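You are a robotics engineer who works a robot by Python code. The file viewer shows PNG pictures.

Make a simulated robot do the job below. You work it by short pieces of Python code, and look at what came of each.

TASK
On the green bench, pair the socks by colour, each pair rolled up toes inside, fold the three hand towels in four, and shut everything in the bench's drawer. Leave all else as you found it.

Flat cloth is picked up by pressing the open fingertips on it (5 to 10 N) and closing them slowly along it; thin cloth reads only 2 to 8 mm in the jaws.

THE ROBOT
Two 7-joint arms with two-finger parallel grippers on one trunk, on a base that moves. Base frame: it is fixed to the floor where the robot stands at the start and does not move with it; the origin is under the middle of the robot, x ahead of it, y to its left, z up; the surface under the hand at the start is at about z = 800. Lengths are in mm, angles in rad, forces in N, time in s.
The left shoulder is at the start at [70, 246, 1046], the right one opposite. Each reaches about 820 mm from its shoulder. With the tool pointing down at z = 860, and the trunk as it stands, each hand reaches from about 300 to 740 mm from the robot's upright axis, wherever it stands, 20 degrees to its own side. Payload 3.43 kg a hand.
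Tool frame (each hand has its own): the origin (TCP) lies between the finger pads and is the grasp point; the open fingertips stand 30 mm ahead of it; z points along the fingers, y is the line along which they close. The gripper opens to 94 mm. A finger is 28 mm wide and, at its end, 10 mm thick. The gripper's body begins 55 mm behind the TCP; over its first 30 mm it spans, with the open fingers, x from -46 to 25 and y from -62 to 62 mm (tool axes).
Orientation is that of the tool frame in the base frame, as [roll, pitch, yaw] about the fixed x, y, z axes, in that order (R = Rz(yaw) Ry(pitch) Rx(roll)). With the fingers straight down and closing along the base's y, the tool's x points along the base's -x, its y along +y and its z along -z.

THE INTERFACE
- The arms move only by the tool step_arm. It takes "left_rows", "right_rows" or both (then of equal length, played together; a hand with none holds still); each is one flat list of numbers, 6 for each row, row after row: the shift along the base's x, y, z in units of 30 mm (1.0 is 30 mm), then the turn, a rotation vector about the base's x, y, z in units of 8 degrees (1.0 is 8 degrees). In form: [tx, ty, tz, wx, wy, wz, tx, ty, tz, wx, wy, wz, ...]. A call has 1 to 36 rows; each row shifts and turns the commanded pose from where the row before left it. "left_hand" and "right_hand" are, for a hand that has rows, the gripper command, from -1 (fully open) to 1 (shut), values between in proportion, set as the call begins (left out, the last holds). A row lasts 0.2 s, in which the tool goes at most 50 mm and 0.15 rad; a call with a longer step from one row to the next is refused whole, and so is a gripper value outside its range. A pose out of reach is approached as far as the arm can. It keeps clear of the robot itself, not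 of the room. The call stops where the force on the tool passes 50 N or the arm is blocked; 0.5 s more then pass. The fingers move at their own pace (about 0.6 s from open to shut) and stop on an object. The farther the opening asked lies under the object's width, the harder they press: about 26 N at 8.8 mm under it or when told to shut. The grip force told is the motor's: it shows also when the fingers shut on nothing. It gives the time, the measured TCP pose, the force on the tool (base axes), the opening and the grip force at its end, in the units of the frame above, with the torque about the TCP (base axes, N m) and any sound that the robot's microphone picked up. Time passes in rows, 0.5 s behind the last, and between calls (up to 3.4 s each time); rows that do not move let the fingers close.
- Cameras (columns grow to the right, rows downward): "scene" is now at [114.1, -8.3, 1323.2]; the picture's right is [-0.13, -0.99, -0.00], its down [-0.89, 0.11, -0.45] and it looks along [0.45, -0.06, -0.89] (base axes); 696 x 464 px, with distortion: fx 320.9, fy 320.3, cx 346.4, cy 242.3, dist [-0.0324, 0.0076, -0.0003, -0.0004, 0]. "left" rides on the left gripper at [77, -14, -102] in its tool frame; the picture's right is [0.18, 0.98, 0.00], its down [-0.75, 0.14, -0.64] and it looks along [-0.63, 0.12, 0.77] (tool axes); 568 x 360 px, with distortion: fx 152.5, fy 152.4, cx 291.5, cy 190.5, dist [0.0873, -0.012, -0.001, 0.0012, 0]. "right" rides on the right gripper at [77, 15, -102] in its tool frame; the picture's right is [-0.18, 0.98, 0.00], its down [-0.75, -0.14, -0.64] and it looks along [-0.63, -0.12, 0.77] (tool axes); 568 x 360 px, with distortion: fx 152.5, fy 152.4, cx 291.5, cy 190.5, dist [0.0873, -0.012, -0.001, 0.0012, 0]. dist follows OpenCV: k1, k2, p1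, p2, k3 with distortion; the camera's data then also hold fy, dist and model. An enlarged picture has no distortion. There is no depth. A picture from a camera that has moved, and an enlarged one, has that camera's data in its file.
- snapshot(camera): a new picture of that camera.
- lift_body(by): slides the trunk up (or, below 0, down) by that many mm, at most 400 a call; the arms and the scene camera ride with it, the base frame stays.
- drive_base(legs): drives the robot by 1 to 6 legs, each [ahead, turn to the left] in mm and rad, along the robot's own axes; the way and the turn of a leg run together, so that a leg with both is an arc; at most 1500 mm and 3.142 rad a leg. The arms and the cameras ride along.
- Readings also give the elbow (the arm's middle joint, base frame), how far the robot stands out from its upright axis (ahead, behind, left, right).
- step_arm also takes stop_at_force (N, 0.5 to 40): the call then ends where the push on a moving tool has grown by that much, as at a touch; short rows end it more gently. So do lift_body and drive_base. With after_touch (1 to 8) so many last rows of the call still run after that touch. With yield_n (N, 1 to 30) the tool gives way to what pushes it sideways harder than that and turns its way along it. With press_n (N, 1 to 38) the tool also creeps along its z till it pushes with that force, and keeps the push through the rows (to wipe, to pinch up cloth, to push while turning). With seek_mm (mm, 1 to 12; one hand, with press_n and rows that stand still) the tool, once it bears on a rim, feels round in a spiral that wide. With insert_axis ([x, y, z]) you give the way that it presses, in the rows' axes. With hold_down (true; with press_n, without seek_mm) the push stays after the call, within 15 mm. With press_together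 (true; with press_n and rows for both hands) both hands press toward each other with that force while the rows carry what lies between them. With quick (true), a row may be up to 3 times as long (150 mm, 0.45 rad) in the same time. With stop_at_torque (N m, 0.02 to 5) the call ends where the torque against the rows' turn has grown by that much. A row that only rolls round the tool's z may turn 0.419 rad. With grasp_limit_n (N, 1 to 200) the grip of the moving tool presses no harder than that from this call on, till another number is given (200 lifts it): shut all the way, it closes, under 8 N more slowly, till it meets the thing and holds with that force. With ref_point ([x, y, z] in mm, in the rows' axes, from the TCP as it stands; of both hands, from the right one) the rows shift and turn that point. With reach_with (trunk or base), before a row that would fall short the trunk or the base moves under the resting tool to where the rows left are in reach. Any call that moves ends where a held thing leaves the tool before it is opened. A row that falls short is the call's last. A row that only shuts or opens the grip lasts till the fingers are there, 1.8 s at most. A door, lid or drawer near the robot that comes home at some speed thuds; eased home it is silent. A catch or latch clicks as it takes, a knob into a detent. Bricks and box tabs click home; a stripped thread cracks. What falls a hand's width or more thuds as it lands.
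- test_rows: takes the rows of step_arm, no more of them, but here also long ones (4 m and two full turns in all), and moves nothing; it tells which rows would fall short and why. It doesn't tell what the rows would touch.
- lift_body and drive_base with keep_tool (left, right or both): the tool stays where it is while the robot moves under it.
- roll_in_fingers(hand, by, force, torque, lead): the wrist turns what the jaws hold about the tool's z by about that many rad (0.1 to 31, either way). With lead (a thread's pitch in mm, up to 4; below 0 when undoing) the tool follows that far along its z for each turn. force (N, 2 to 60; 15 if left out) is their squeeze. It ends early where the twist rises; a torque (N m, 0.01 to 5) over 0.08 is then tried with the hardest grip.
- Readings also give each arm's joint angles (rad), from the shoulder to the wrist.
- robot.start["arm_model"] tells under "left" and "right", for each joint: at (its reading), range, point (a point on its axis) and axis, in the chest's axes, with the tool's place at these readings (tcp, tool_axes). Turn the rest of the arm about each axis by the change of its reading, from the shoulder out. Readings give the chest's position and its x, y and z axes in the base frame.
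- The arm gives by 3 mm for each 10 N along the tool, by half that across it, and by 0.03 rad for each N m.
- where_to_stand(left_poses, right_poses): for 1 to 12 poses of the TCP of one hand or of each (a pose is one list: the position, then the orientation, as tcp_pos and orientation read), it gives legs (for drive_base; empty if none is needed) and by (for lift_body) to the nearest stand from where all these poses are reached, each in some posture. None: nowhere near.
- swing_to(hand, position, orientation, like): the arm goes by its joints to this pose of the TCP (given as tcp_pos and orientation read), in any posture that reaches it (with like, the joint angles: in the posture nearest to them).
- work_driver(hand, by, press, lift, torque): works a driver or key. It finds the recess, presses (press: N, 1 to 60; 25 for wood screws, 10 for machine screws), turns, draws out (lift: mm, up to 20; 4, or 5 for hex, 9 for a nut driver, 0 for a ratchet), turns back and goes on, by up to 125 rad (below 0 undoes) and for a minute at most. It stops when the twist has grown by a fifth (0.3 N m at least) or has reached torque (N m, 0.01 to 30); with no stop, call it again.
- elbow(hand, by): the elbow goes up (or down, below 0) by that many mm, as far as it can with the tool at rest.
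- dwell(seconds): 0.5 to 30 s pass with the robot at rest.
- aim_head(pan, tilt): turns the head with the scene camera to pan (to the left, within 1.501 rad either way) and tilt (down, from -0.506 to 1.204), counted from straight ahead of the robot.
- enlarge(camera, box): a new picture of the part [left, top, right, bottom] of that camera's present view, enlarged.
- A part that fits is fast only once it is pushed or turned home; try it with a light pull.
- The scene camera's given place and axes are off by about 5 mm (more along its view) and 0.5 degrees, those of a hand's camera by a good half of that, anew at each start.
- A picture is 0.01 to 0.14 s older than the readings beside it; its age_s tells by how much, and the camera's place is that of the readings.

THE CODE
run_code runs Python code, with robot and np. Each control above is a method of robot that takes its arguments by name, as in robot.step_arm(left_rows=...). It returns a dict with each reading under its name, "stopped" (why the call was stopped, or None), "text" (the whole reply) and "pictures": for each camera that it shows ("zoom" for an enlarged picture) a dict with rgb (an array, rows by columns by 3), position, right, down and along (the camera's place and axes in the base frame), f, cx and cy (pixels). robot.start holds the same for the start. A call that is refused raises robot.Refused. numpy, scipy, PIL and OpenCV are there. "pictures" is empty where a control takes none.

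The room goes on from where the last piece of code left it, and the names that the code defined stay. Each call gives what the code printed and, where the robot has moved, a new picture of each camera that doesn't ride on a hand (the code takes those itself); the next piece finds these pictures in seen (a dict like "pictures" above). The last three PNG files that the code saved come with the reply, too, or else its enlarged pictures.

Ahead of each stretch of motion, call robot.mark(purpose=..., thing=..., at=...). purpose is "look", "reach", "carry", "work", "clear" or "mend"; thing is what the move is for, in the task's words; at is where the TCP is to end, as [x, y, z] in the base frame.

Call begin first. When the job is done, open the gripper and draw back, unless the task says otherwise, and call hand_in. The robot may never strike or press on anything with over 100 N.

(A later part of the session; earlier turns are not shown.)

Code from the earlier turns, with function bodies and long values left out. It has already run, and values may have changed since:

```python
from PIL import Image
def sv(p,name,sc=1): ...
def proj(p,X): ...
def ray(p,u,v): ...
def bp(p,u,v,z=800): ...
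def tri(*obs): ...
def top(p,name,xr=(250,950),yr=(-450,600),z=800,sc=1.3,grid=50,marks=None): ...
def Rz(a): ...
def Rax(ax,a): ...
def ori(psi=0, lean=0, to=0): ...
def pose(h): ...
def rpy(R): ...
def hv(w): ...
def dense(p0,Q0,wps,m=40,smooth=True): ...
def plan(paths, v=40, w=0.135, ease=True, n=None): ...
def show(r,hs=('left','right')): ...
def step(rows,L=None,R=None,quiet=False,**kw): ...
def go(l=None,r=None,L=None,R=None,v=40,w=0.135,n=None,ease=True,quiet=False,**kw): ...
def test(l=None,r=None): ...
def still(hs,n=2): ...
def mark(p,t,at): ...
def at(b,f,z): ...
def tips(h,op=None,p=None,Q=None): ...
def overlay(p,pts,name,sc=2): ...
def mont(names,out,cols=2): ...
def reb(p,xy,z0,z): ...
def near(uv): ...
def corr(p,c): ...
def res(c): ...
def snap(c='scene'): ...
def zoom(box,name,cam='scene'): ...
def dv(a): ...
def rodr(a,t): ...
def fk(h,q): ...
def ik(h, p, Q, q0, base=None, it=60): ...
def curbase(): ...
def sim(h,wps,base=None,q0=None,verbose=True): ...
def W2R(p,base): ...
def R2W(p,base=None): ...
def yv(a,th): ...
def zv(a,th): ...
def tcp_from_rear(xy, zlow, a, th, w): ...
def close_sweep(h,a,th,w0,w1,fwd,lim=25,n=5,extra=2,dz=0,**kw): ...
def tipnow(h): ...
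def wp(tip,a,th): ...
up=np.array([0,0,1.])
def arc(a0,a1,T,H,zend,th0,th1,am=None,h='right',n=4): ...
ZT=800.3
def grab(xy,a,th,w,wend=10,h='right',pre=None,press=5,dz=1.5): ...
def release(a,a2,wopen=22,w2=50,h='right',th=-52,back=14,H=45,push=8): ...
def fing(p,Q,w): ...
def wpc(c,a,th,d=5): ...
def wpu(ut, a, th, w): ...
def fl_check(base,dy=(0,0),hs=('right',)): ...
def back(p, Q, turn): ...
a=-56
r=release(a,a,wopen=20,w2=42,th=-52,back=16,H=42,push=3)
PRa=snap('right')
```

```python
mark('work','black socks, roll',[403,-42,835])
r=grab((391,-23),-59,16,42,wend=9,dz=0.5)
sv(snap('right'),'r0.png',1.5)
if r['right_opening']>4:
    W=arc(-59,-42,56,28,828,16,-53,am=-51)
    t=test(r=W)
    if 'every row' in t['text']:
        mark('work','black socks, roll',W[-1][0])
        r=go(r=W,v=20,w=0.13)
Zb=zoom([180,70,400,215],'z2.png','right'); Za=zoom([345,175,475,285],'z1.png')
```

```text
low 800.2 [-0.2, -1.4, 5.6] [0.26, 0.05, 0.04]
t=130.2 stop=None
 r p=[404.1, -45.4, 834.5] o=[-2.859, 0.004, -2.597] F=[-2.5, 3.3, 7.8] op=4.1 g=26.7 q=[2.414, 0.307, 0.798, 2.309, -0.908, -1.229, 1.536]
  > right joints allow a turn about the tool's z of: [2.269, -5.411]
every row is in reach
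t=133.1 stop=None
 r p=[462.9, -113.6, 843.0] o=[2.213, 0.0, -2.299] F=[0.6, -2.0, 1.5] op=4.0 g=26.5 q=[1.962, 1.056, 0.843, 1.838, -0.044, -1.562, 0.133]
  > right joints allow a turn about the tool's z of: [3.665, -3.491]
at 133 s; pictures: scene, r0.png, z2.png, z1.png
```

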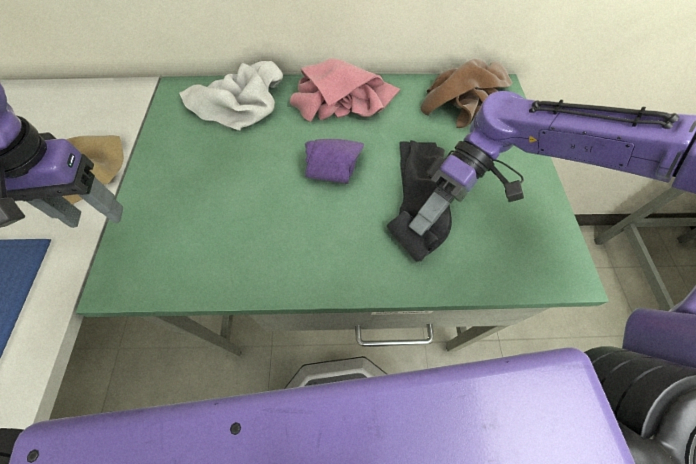

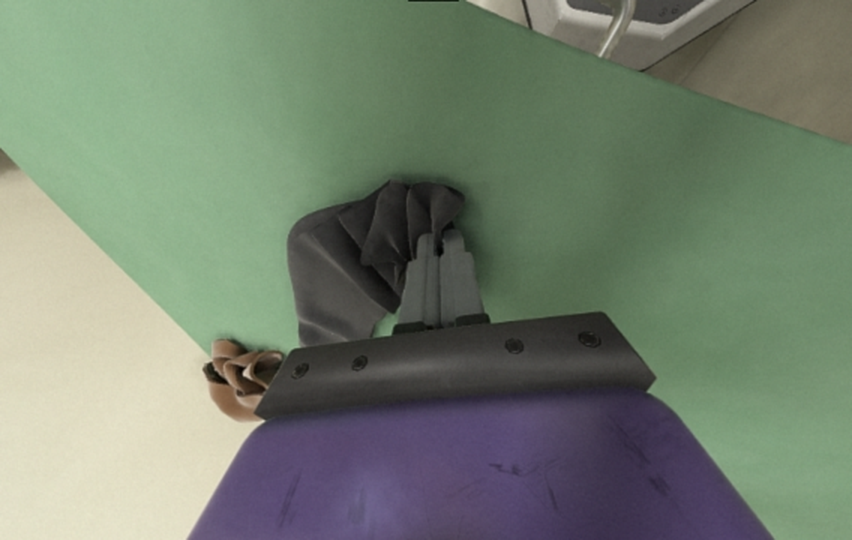

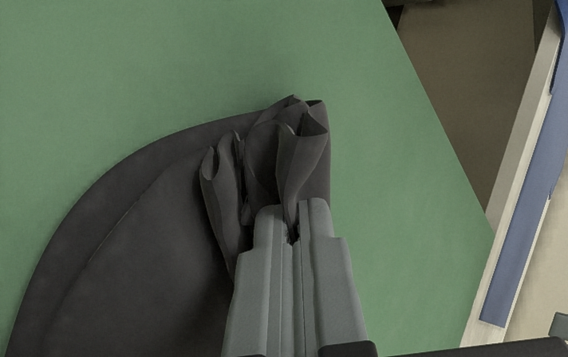

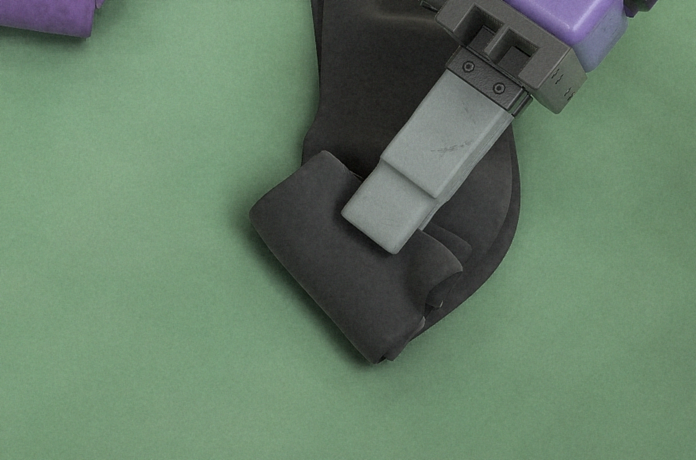

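```python
def bright(p,name,sc=2,lo=15,hi=120):
    a=np.asarray(p['rgb']).astype(float); a=np.clip((a-lo)/(hi-lo),0,1)**0.8*255
    im=Image.fromarray(a.astype(np.uint8)); im.resize((int(im.width*sc),int(im.height*sc)),Image.LANCZOS).save(name)
Zb=zoom([235,95,335,180],None,'right'); bright(Zb,'z2.png'); Za=zoom([380,200,460,270],None); bright(Za,'z1.png',1.6)
Image.open('r0.png').crop((270,160,490,360)).resize((990,900),Image.LANCZOS).point(lambda v:min(255,int(max(0,v-15)*2.2))).save('z3.png')
```

```text
at 133 s; pictures: z2.png, z1.png, z3.png
```

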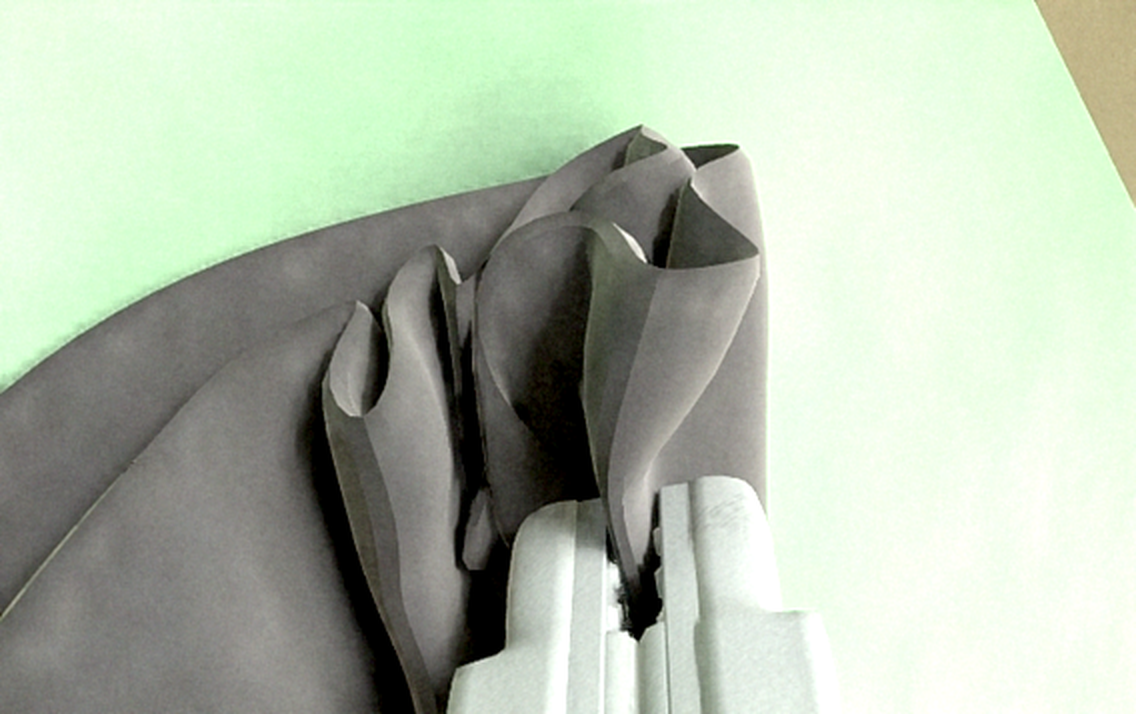

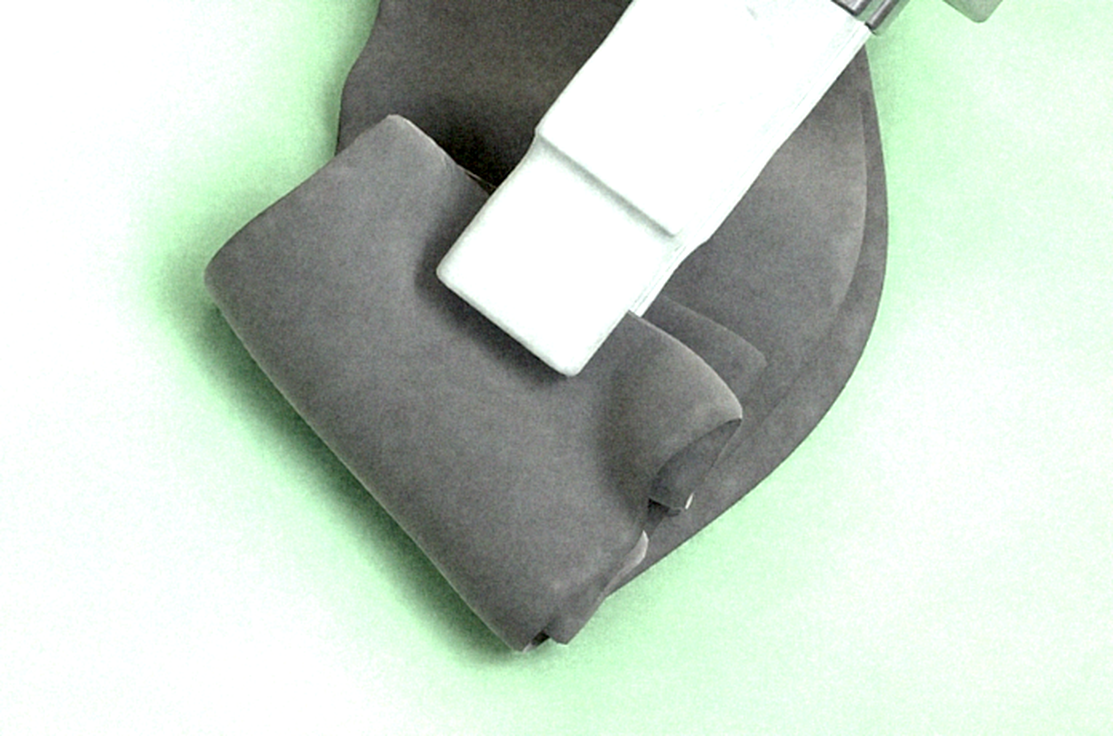

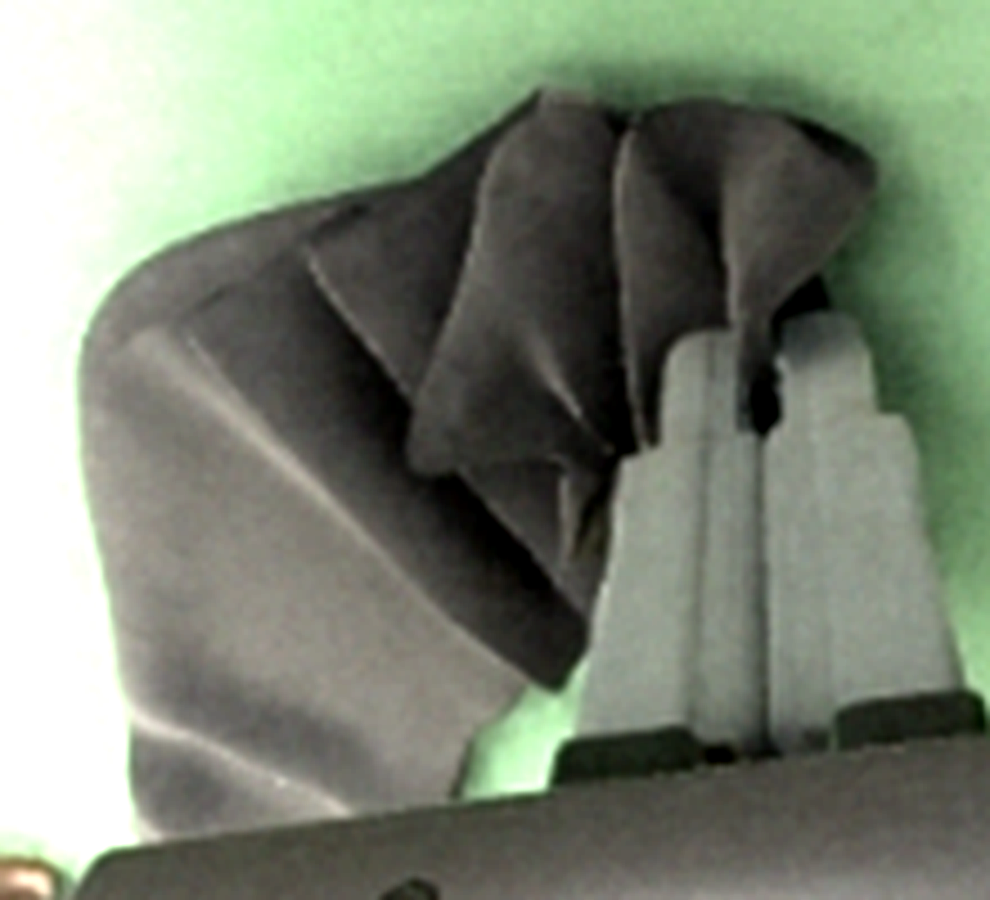

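```python
t0=tipnow('right'); print(t0)
W=[wp(t0-10*dv(-51)+18*up,-46,-35),wp(t0-40*dv(-51)+16*up,-54,-8),wp([404,-44,808],-58,20)]
t=test(r=W)
if 'every row' in t['text']:
    mark('mend','black socks',W[-1][0])
    r=go(r=W,v=20,w=0.13)
    r=go(r=[wp([398,-35,815],-58,20),wp([402,-40,850],-56,12),wp([425,-70,872],-52,3)],R=36,v=14)
Zb=zoom([220,85,360,195],None,'right'); bright(Zb,'z2.png'); Za=zoom([360,200,460,290],None); bright(Za,'z1.png',1.6)
```

```text
[444.96967768 -97.61175117 825.0311536 ]
every row is in reach
t=136.1 stop=None
 r p=[398.8, -35.8, 835.8] o=[-2.787, 0.005, -2.583] F=[0.9, -1.6, 0.8] op=3.9 g=26.8 q=[2.431, 0.194, 0.826, 2.286, -0.867, -1.25, 1.585]
  > right joints allow a turn about the tool's z of: [2.094, -5.411]
t=138.5 stop=None
 r p=[424.1, -69.2, 901.7] o=[-3.093, -0.002, -2.478] F=[0.3, -1.6, -0.9] op=35.9 g=0.0 q=[2.503, 0.709, 0.827, 2.318, -0.717, -1.377, 1.145]
  > right joints allow a turn about the tool's z of: [2.618, -5.061]
at 138 s; pictures: scene, z2.png, z1.png
```

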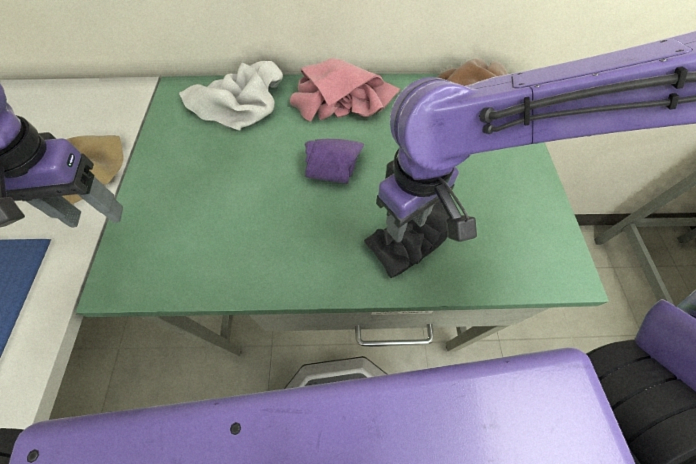

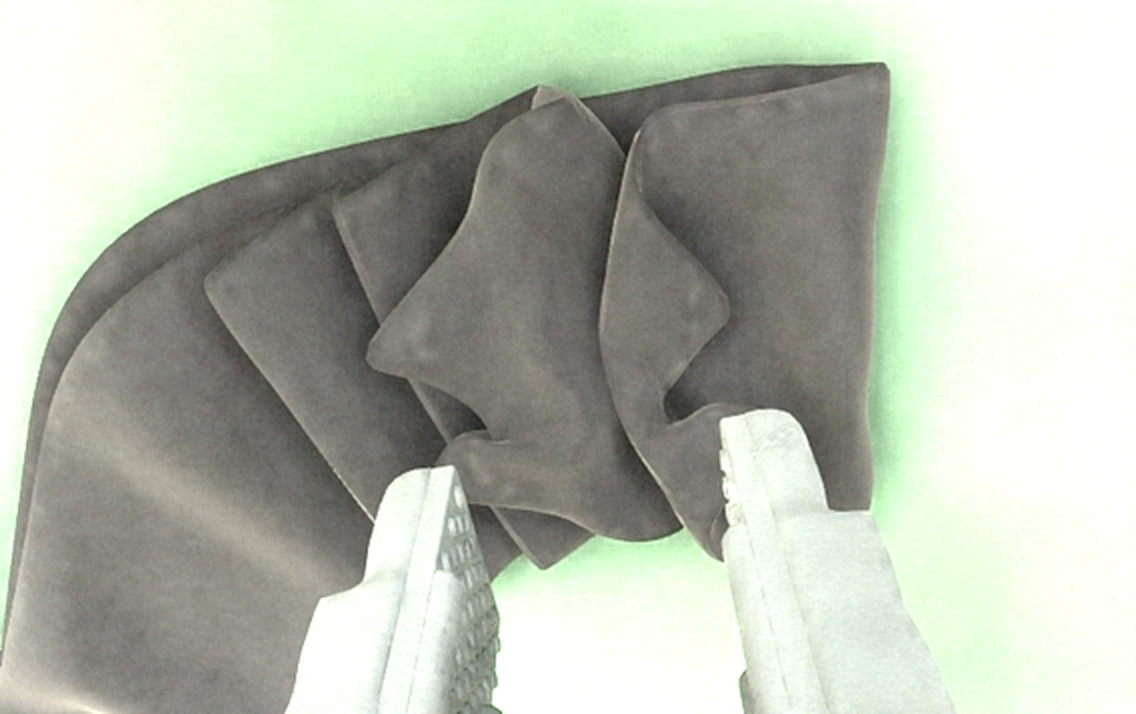

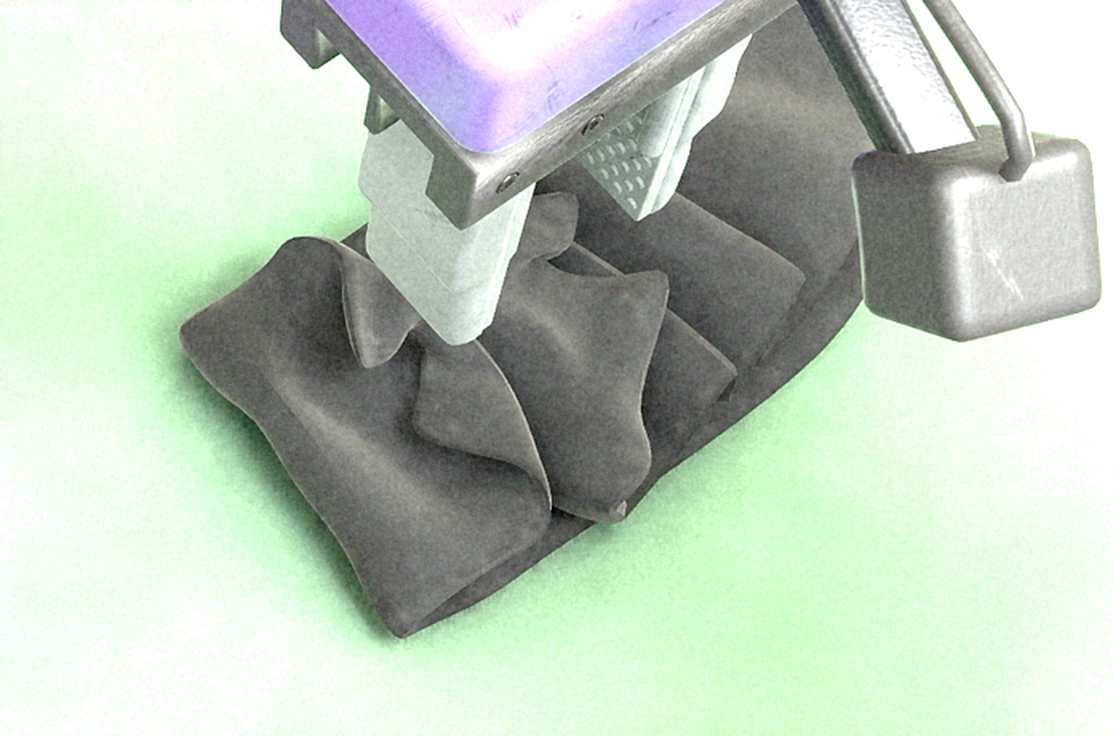

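```python
print(tri((Za,667/1.6,272/1.6),(Zb,368/2,355/2)))
print(tri((Za,622/1.6,515/1.6),(Zb,545/2,90/2)))
print(tri((Za,402/1.6,636/1.6),(Zb,888/2,64/2)))
print(tri((Za,415/1.6,425/1.6),(Zb,728/2,305/2)))
print(tri((Za,735/1.6,372/1.6),(Zb,333/2,200/2)))
raw=top(Zb,'t.png',xr=(340,500),yr=(-150,20),z=817,sc=5,grid=20)
Image.open('t.png').point(lambda v:min(255,int(max(0,v-15)*2))).save('t.png')
```

```text
(array([ 439.539032  , -108.58075388,  826.2027564 ]), [0.17494015760533754, 0.17494015760540504])
(array([390.24995487, -99.07927853, 809.04061917]), [0.5910791697862093, 0.5910791697861537])
(array([360.79462688, -51.84058991, 809.74057549]), [0.6371323432179267, 0.6371323432179465])
(array([403.93755107, -54.94433104, 818.69556472]), [0.3081871125891218, 0.3081871125888317])
(array([ 420.99468489, -123.80709661,  816.79156622]), [0.22044019721952599, 0.22044019721950583])
at 138 s; pictures: t.png
```

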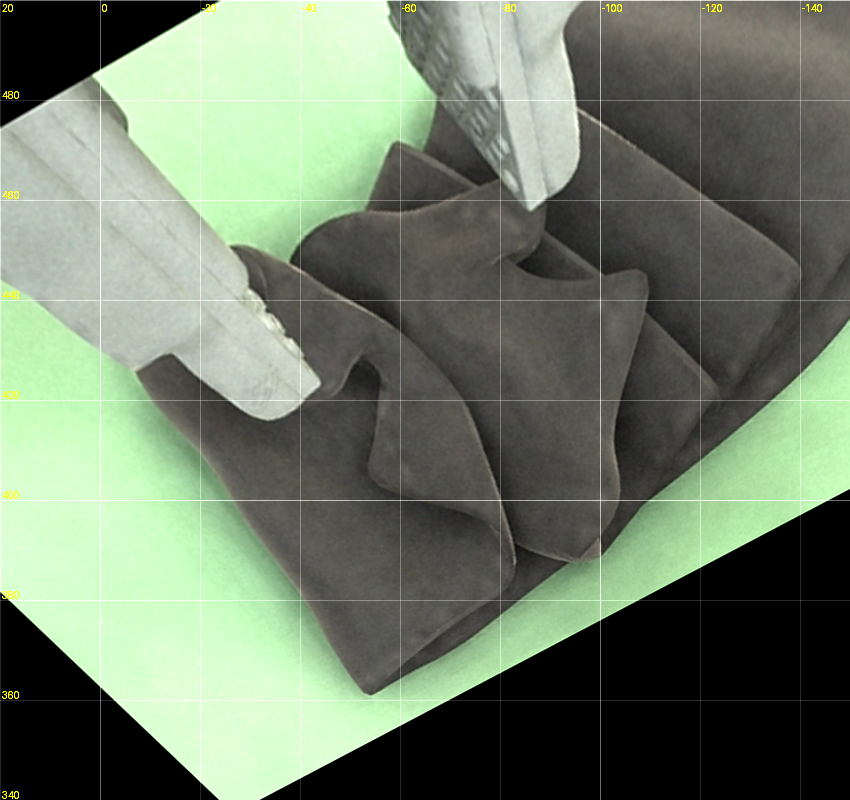

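```python
Q=ori(125)
c=np.array([435,-79,0.])
W=[(c+[0,0,868],ori(100)),(c+[0,0,852],Q),(c+[0,0,839],Q)]
t=test(r=W)
if 'every row' in t['text']:
    mark('mend','black socks, upper toe',c+[0,0,838])
    r=go(r=W,R=40,v=20,w=0.14)
    r=step(still(('right',),3),press_n=2.5)
    r=step(still(('right',),6),R=0,grasp_limit_n=25)
    p,_=pose('right')
    r=go(r=[(p-4*dv(-55)+[0,0,18],Q),(p-30*dv(-55)+[0,0,24],Q)],v=12)
Zb=zoom([200,85,380,205],None,'right'); bright(Zb,'z2.png'); Za=zoom([350,190,470,295],None); bright(Za,'z1.png',1.6)
```

```text
every row is in reach
t=141.4 stop=None
 r p=[435.2, -78.0, 839.7] o=[-3.14, 0.0, -0.958] F=[1.1, -6.5, -2.0] op=39.9 g=0.1 q=[2.093, 0.885, 0.997, 2.307, -1.004, -1.475, -0.281]
  > right joints allow a turn about the tool's z of: [4.887, -2.967]
t=142.6 stop=None
 r p=[435.1, -78.1, 837.5] o=[-3.138, 0.0, -0.96] F=[1.4, -6.5, 1.6] op=40.0 g=0.5 q=[2.087, 0.883, 0.991, 2.307, -1.014, -1.468, -0.279]
  > right joints allow a turn about the tool's z of: [4.887, -2.967]
t=148.9 stop=None
 r p=[434.4, -78.3, 837.6] o=[-3.142, 0.002, -0.96] F=[-0.1, -6.3, 3.6] op=7.6 g=13.1 q=[2.089, 0.885, 0.991, 2.306, -1.009, -1.468, -0.283]
  > right joints allow a turn about the tool's z of: [4.887, -2.967]
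t=150.4 stop=None
 r p=[417.3, -53.6, 859.8] o=[-3.14, 0.0, -0.962] F=[1.0, -6.6, -3.1] op=7.2 g=12.1 q=[2.149, 0.794, 1.031, 2.321, -0.92, -1.463, -0.208]
  > right joints allow a turn about the tool's z of: [4.712, -3.491]
at 150 s; pictures: scene, z2.png, z1.png
```

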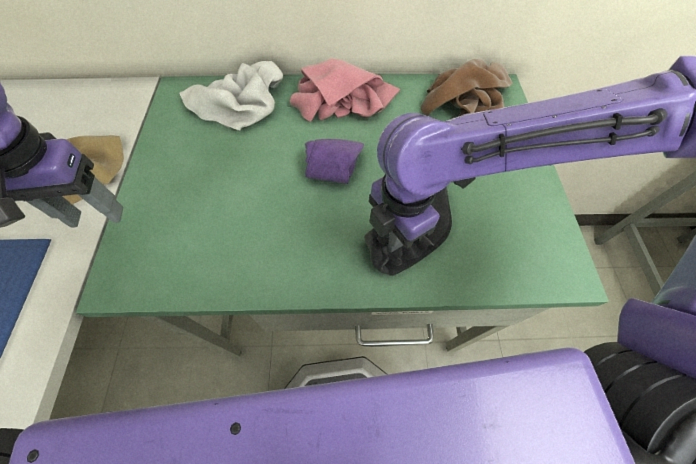

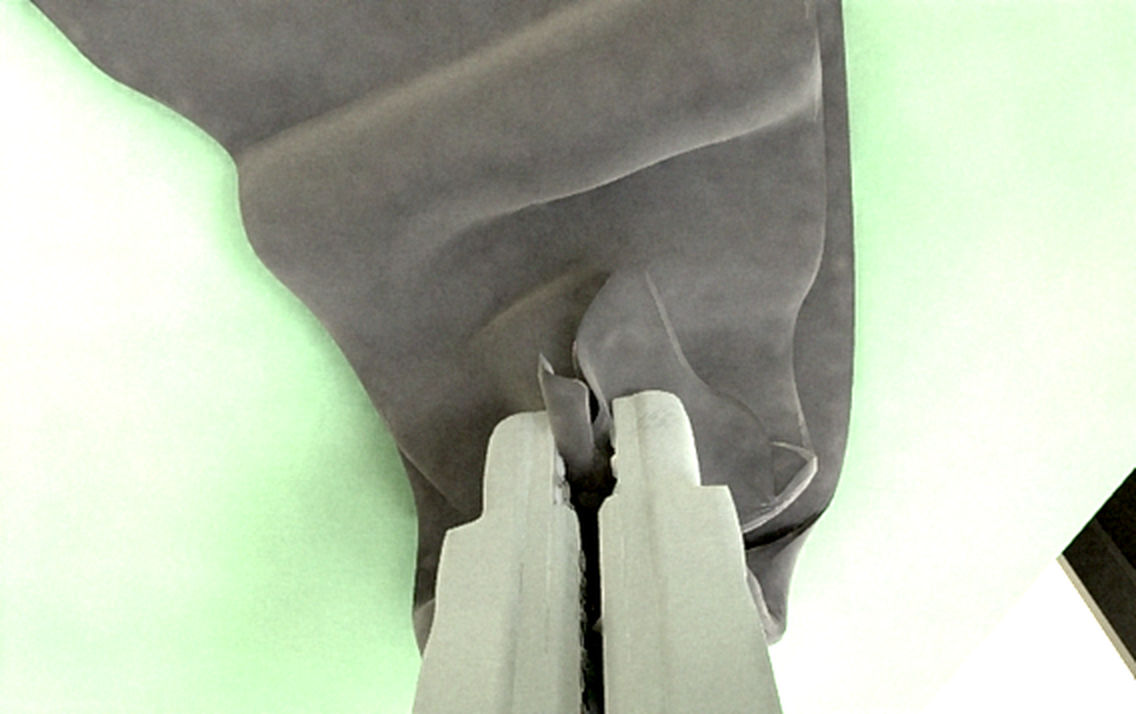

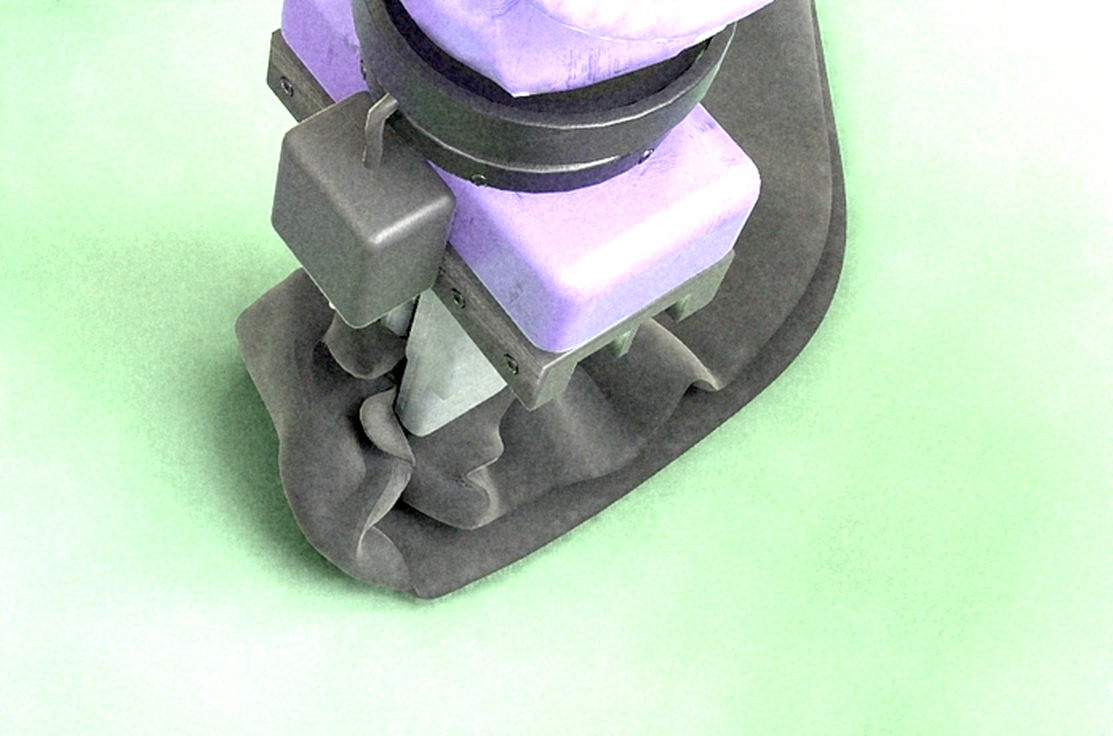

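```python
p,_=pose('right')
r=go(r=[(p-24*dv(-55)+[0,0,-6],Q)],v=12)
Zb=zoom([200,65,400,205],None,'right'); bright(Zb,'z2.png'); Za=zoom([340,190,470,300],None); bright(Za,'z1.png',1.6)
```

```text
t=151.6 stop=None
 r p=[403.5, -33.7, 853.2] o=[-3.14, -0.002, -0.96] F=[1.3, -6.0, -3.1] op=7.2 g=12.1 q=[2.119, 0.712, 1.058, 2.321, -0.944, -1.426, -0.14]
  > right joints allow a turn about the tool's z of: [4.538, -3.665]
at 152 s; pictures: scene, z2.png, z1.png
```

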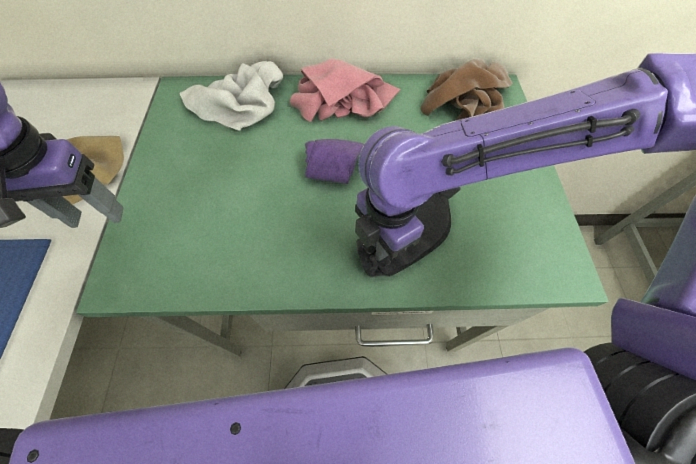

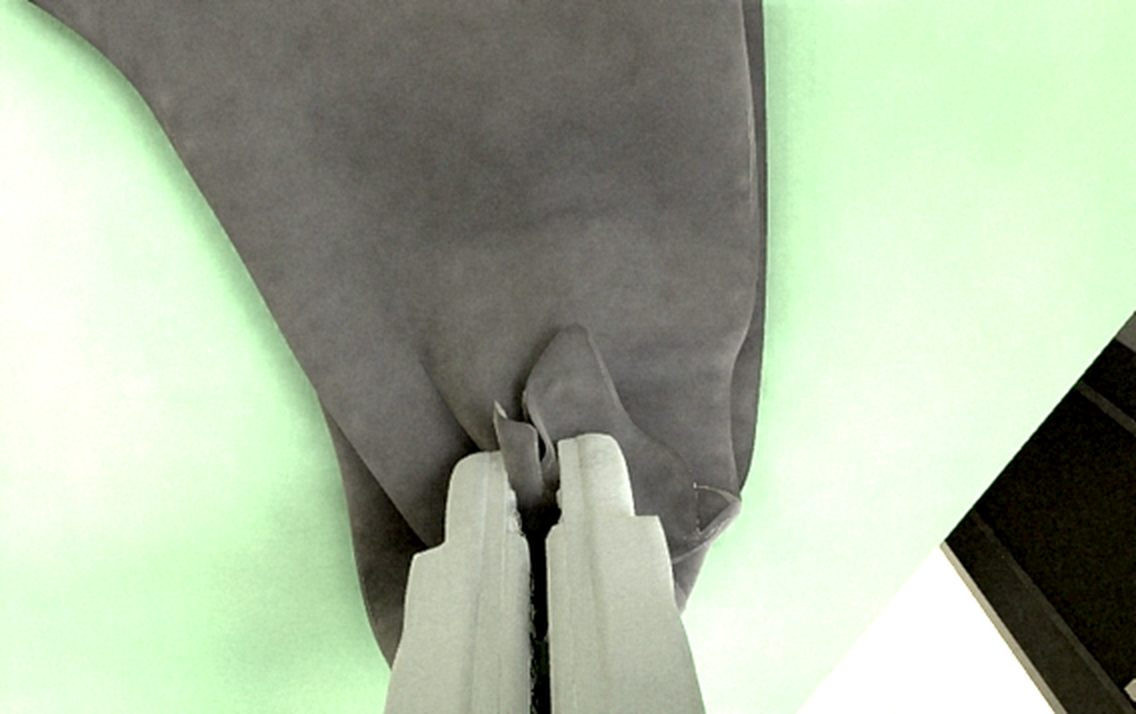

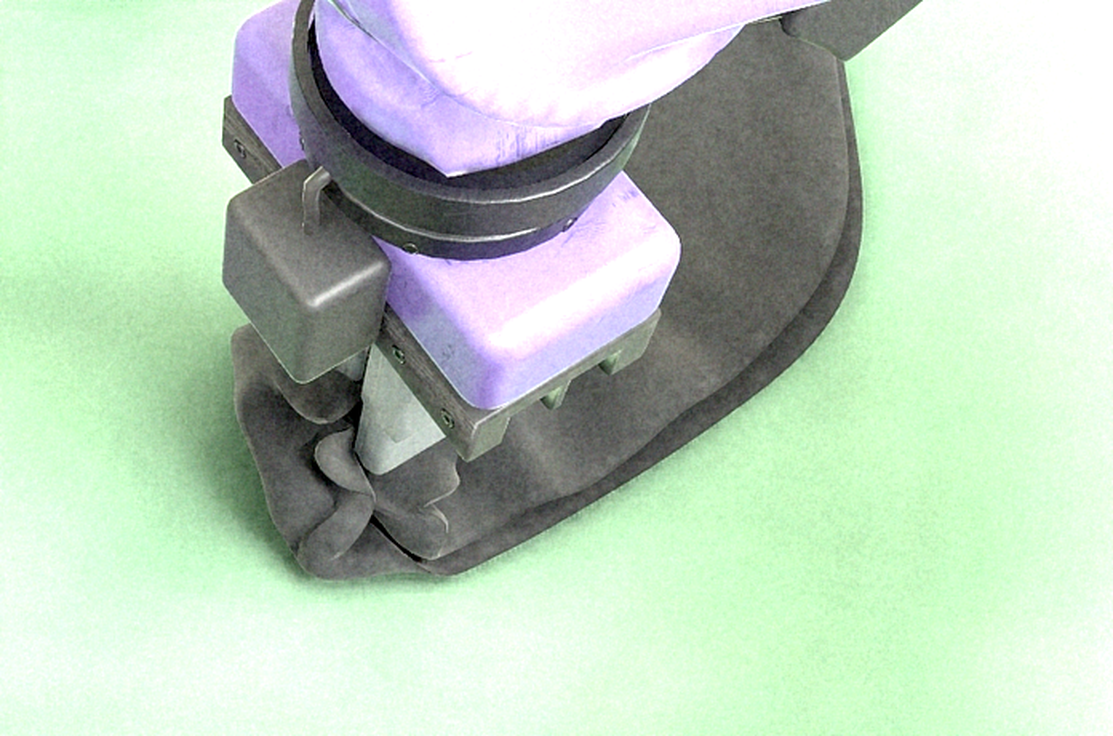

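```python
p,_=pose('right')
r=go(r=[([p[0]+2,p[1]-3,840],Q)],v=12,quiet=True)
r=step(still(('right',),2),R=44,quiet=True)
p,_=pose('right')
mark('work','black socks, roll',[392,-20,885])
r=go(r=[(p+[0,0,30],Q),([396,-25,890],ori(80)),([390,-18,885],ori(34,6,-56))],v=20,w=0.145)
Zb=zoom([200,75,380,205],None,'right'); bright(Zb,'z2.png'); Za=zoom([330,200,450,300],None); bright(Za,'z1.png',1.6)
raw=top(Zb,'t.png',xr=(330,490),yr=(-120,50),z=815,sc=5,grid=20)
Image.open('t.png').point(lambda v:min(255,int(max(0,v-15)*2))).save('t.png')
```

```text
t=161.2 stop=None
 r p=[389.7, -18.7, 884.8] o=[-3.033, 0.003, -2.548] F=[0.4, -1.5, -0.4] op=44.3 g=0.0 q=[2.532, 0.396, 0.867, 2.311, -0.689, -1.183, 1.314]
  > right joints allow a turn about the tool's z of: [2.443, -5.411]
at 161 s; pictures: scene, z2.png, z1.png, t.png
```

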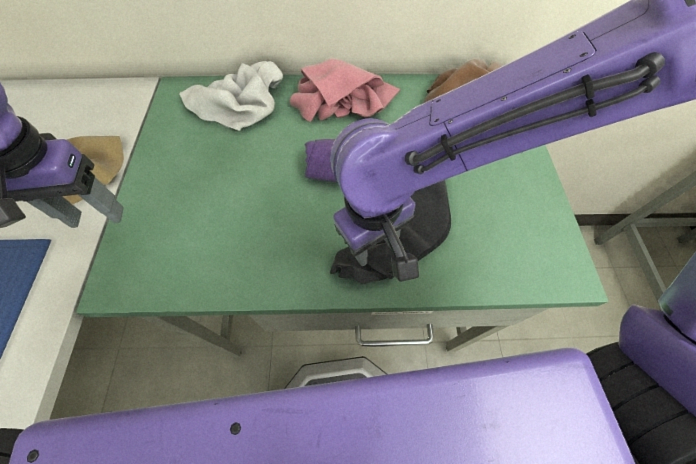

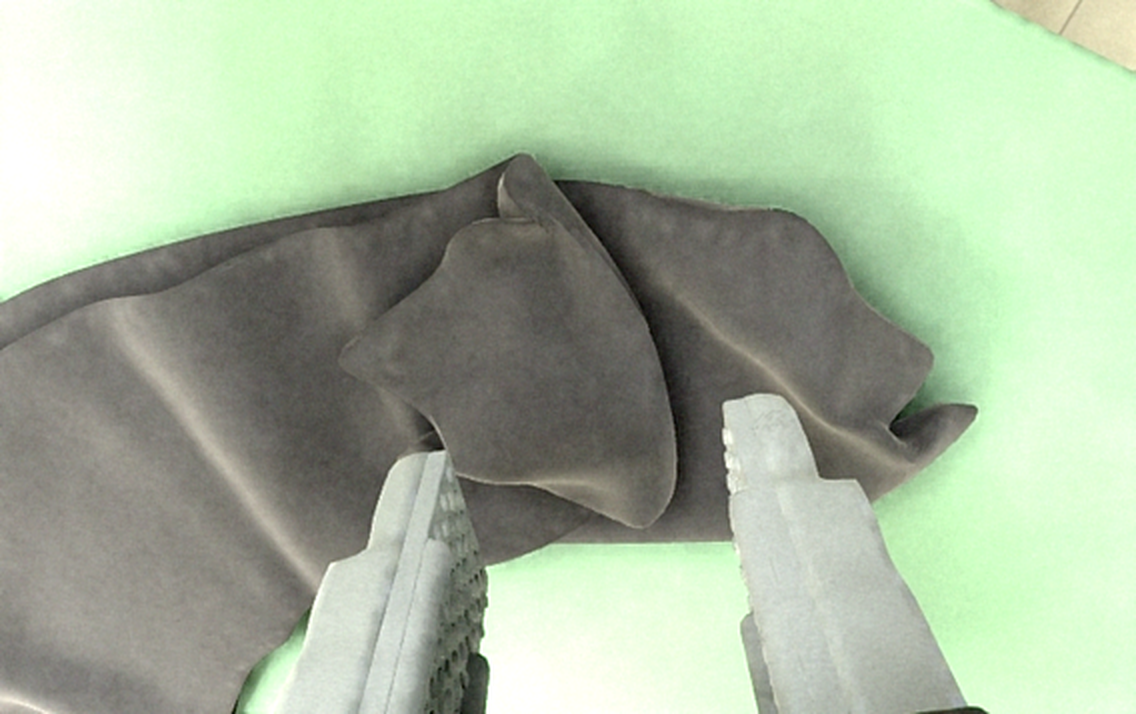

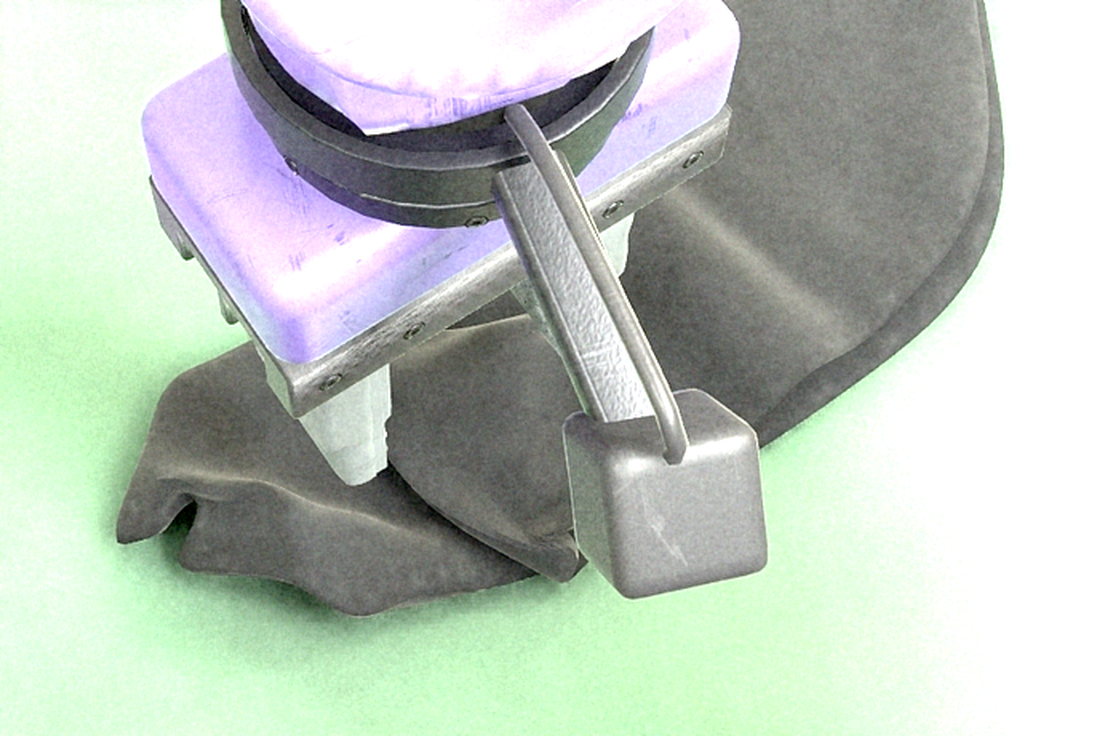

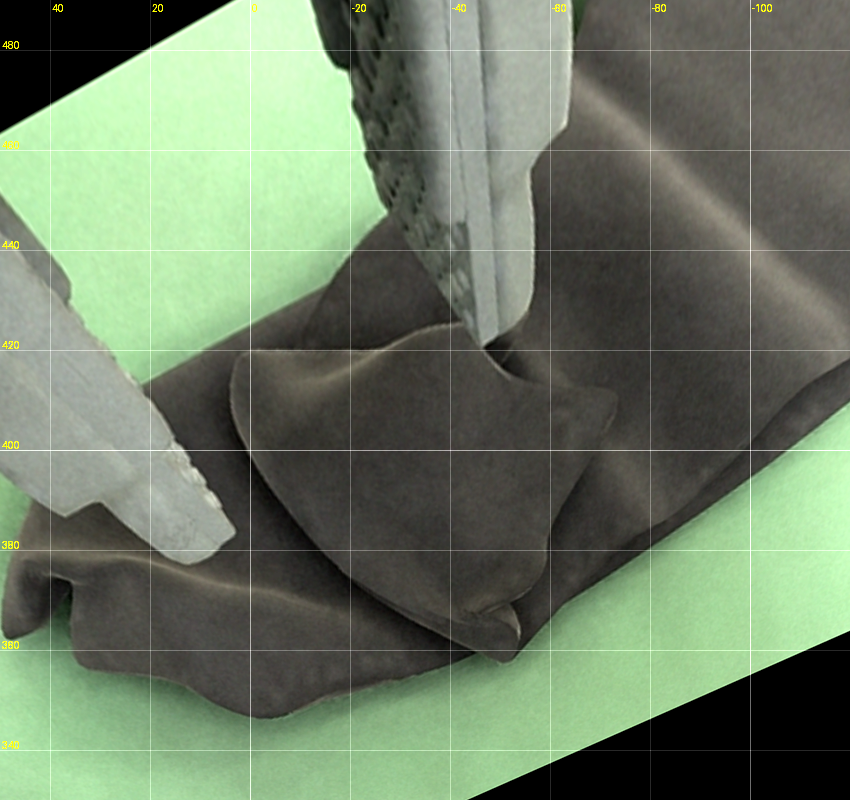

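```python
print(tri((Za,120/1.6,540/1.6),(Zb,976/2,408/2)),tri((Za,185/1.6,570/1.6),(Zb,932/2,352/2)))
a=-60
mark('mend','black socks, lower toe',[372,22,835])
g=tcp_from_rear((360,47),ZT+32,a,5,36)
r=grab((360,47),a,5,36,wend=5,dz=0.3,pre=[(g,ori(a+90,5,a))])
bright(zoom([200,75,380,205],None,'right'),'r0.png')
W=arc(a,a,54,28,828,5,-54,am=-62)
t=test(r=W)
if 'every row' in t['text'] and r['right_opening']>1.5:
    mark('work','black socks, roll',W[-1][0])
    r=go(r=W,v=20,w=0.13)
Zb=zoom([200,75,380,205],None,'right'); bright(Zb,'z2.png'); Za=zoom([330,200,450,300],None); bright(Za,'z1.png',1.6)
```

```text
(array([362.80364011,  49.53781589, 813.37228125]), [0.12157421196182522, 0.12157421196179688]) (array([356.81546301,  34.4753096 , 812.77332903]), [0.5299829606163836, 0.5299829606162579])
low 800.6 [0.4, -2.5, 8.3] [0.35, 0.09, 0.0]
t=165.0 stop=None
 r p=[374.7, 23.1, 832.1] o=[-3.06, 0.0, -2.616] F=[-3.0, 3.4, 7.2] op=3.7 g=26.5 q=[2.412, 0.175, 0.862, 2.232, -0.787, -0.99, 1.442]
  > right joints allow a turn about the tool's z of: [2.443, -5.411]
every row is in reach
t=167.4 stop=None
 r p=[414.4, -50.1, 842.6] o=[2.206, -0.005, -2.615] F=[0.0, -0.6, 0.7] op=3.6 g=26.1 q=[1.95, 1.175, 0.871, 2.166, -0.332, -1.031, 0.311]
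  > right joints allow a turn about the tool's z of: [3.84, -3.491]
at 169 s; pictures: scene, r0.png, z2.png, z1.png
```

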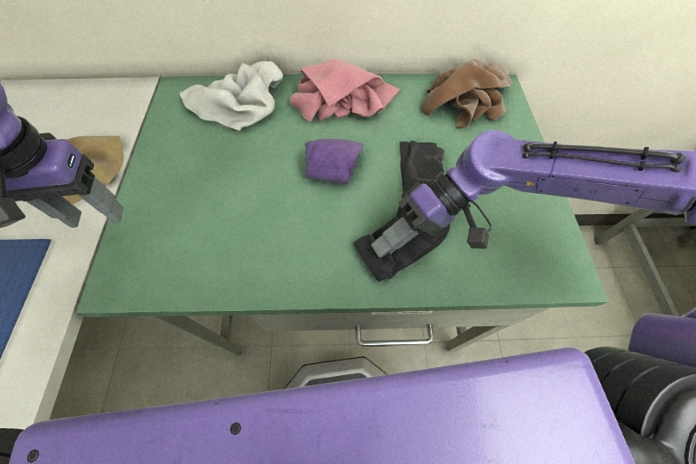

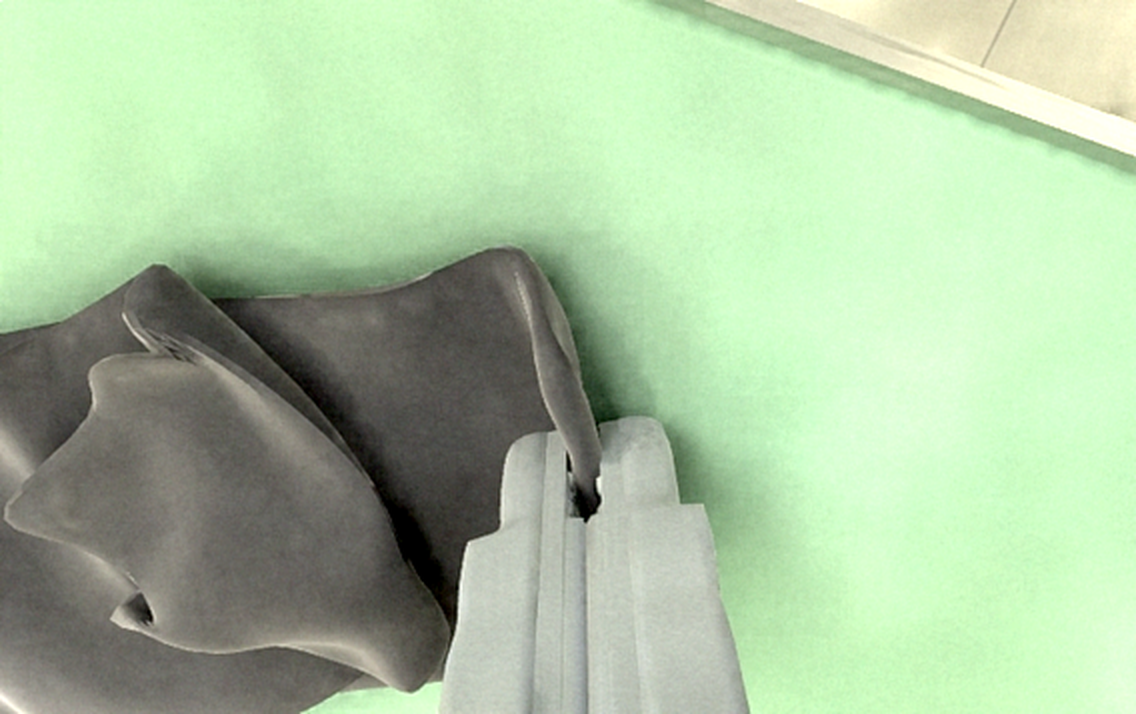

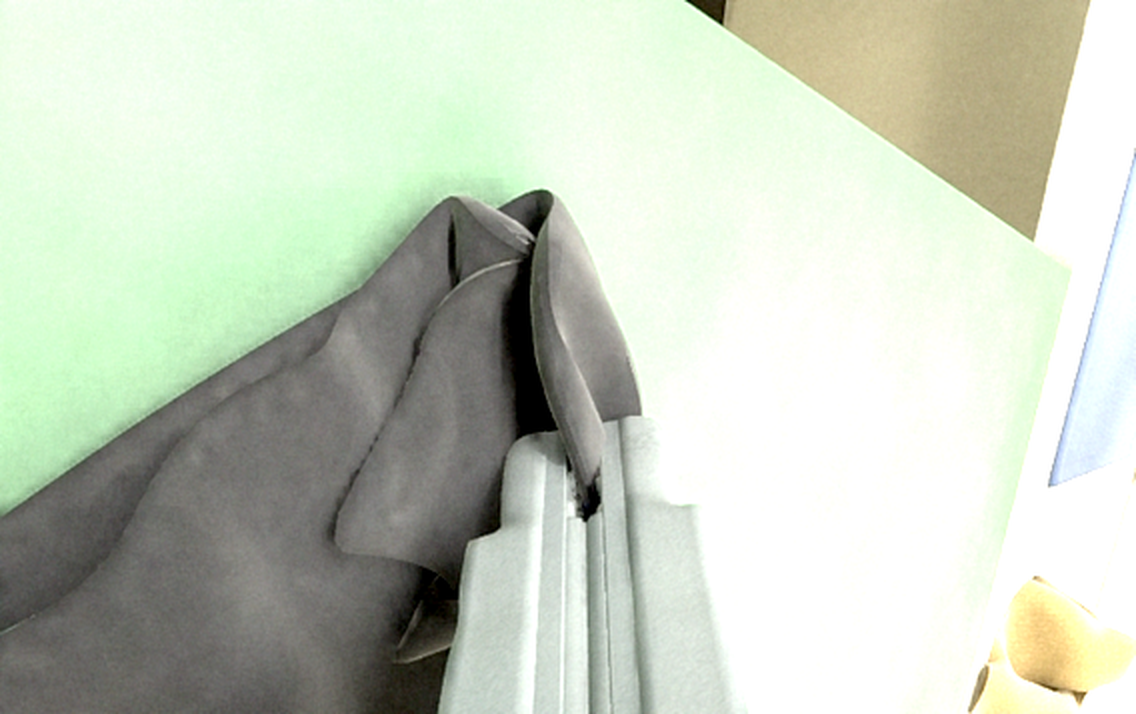

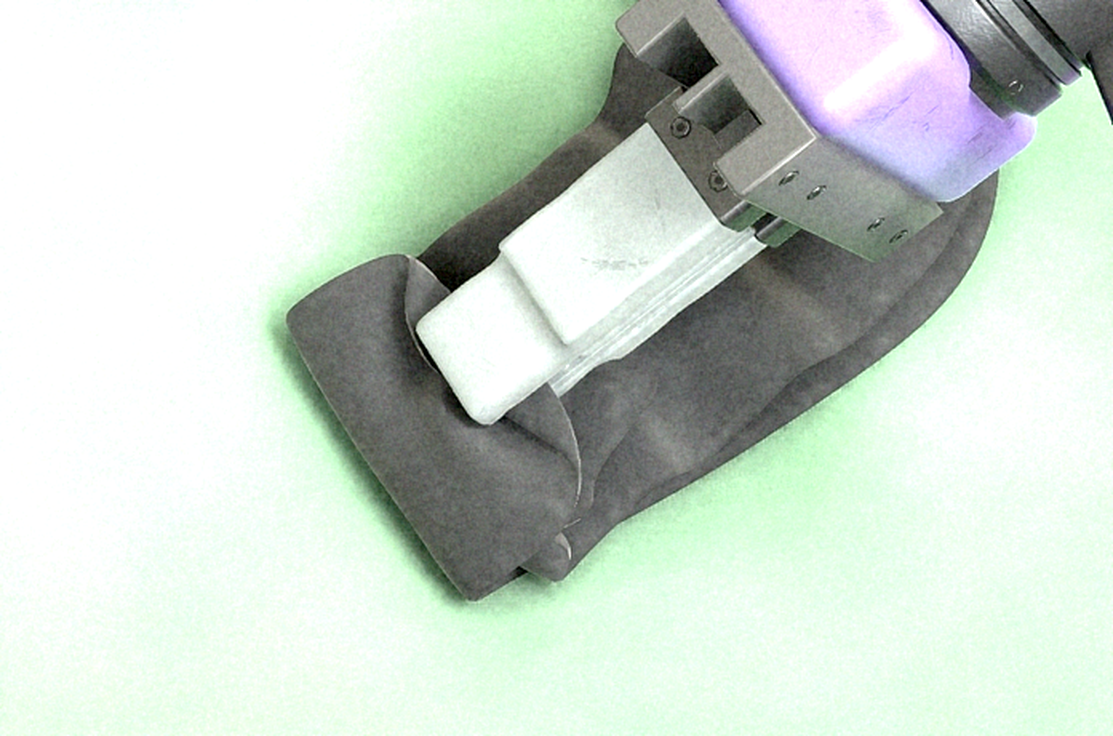

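```python
t1=tipnow('right')
go(r=[wp(t1+5*dv(a)+4*up,a,-54),wp(t1+26*dv(a)+13*up,a,-54)],R=18,v=8,quiet=True)
r=go(r=[wp(t1+28*dv(a)+38*up,a,-36),wp(t1-6*dv(a)+40*up,a,6)],R=48,v=25)
Zb=zoom([200,75,380,205],None,'right'); bright(Zb,'z2.png'); Za=zoom([330,200,450,300],None); bright(Za,'z1.png',1.6)
def topb(p,**k):
    top(p,'t.png',**k); Image.open('t.png').point(lambda v:min(255,int(max(0,v-15)*2))).save('t.png')
topb(Zb,xr=(330,490),yr=(-120,50),z=815,sc=5,grid=20)
```

```text
t=172.9 stop=None
 r p=[397.4, -21.9, 894.4] o=[-3.04, 0.009, -2.616] F=[0.3, -1.5, -0.7] op=47.6 g=0.2 q=[2.48, 0.478, 0.918, 2.295, -0.693, -1.293, 1.415]
  > right joints allow a turn about the tool's z of: [2.269, -5.411]
at 173 s; pictures: scene, z2.png, z1.png, t.png
```

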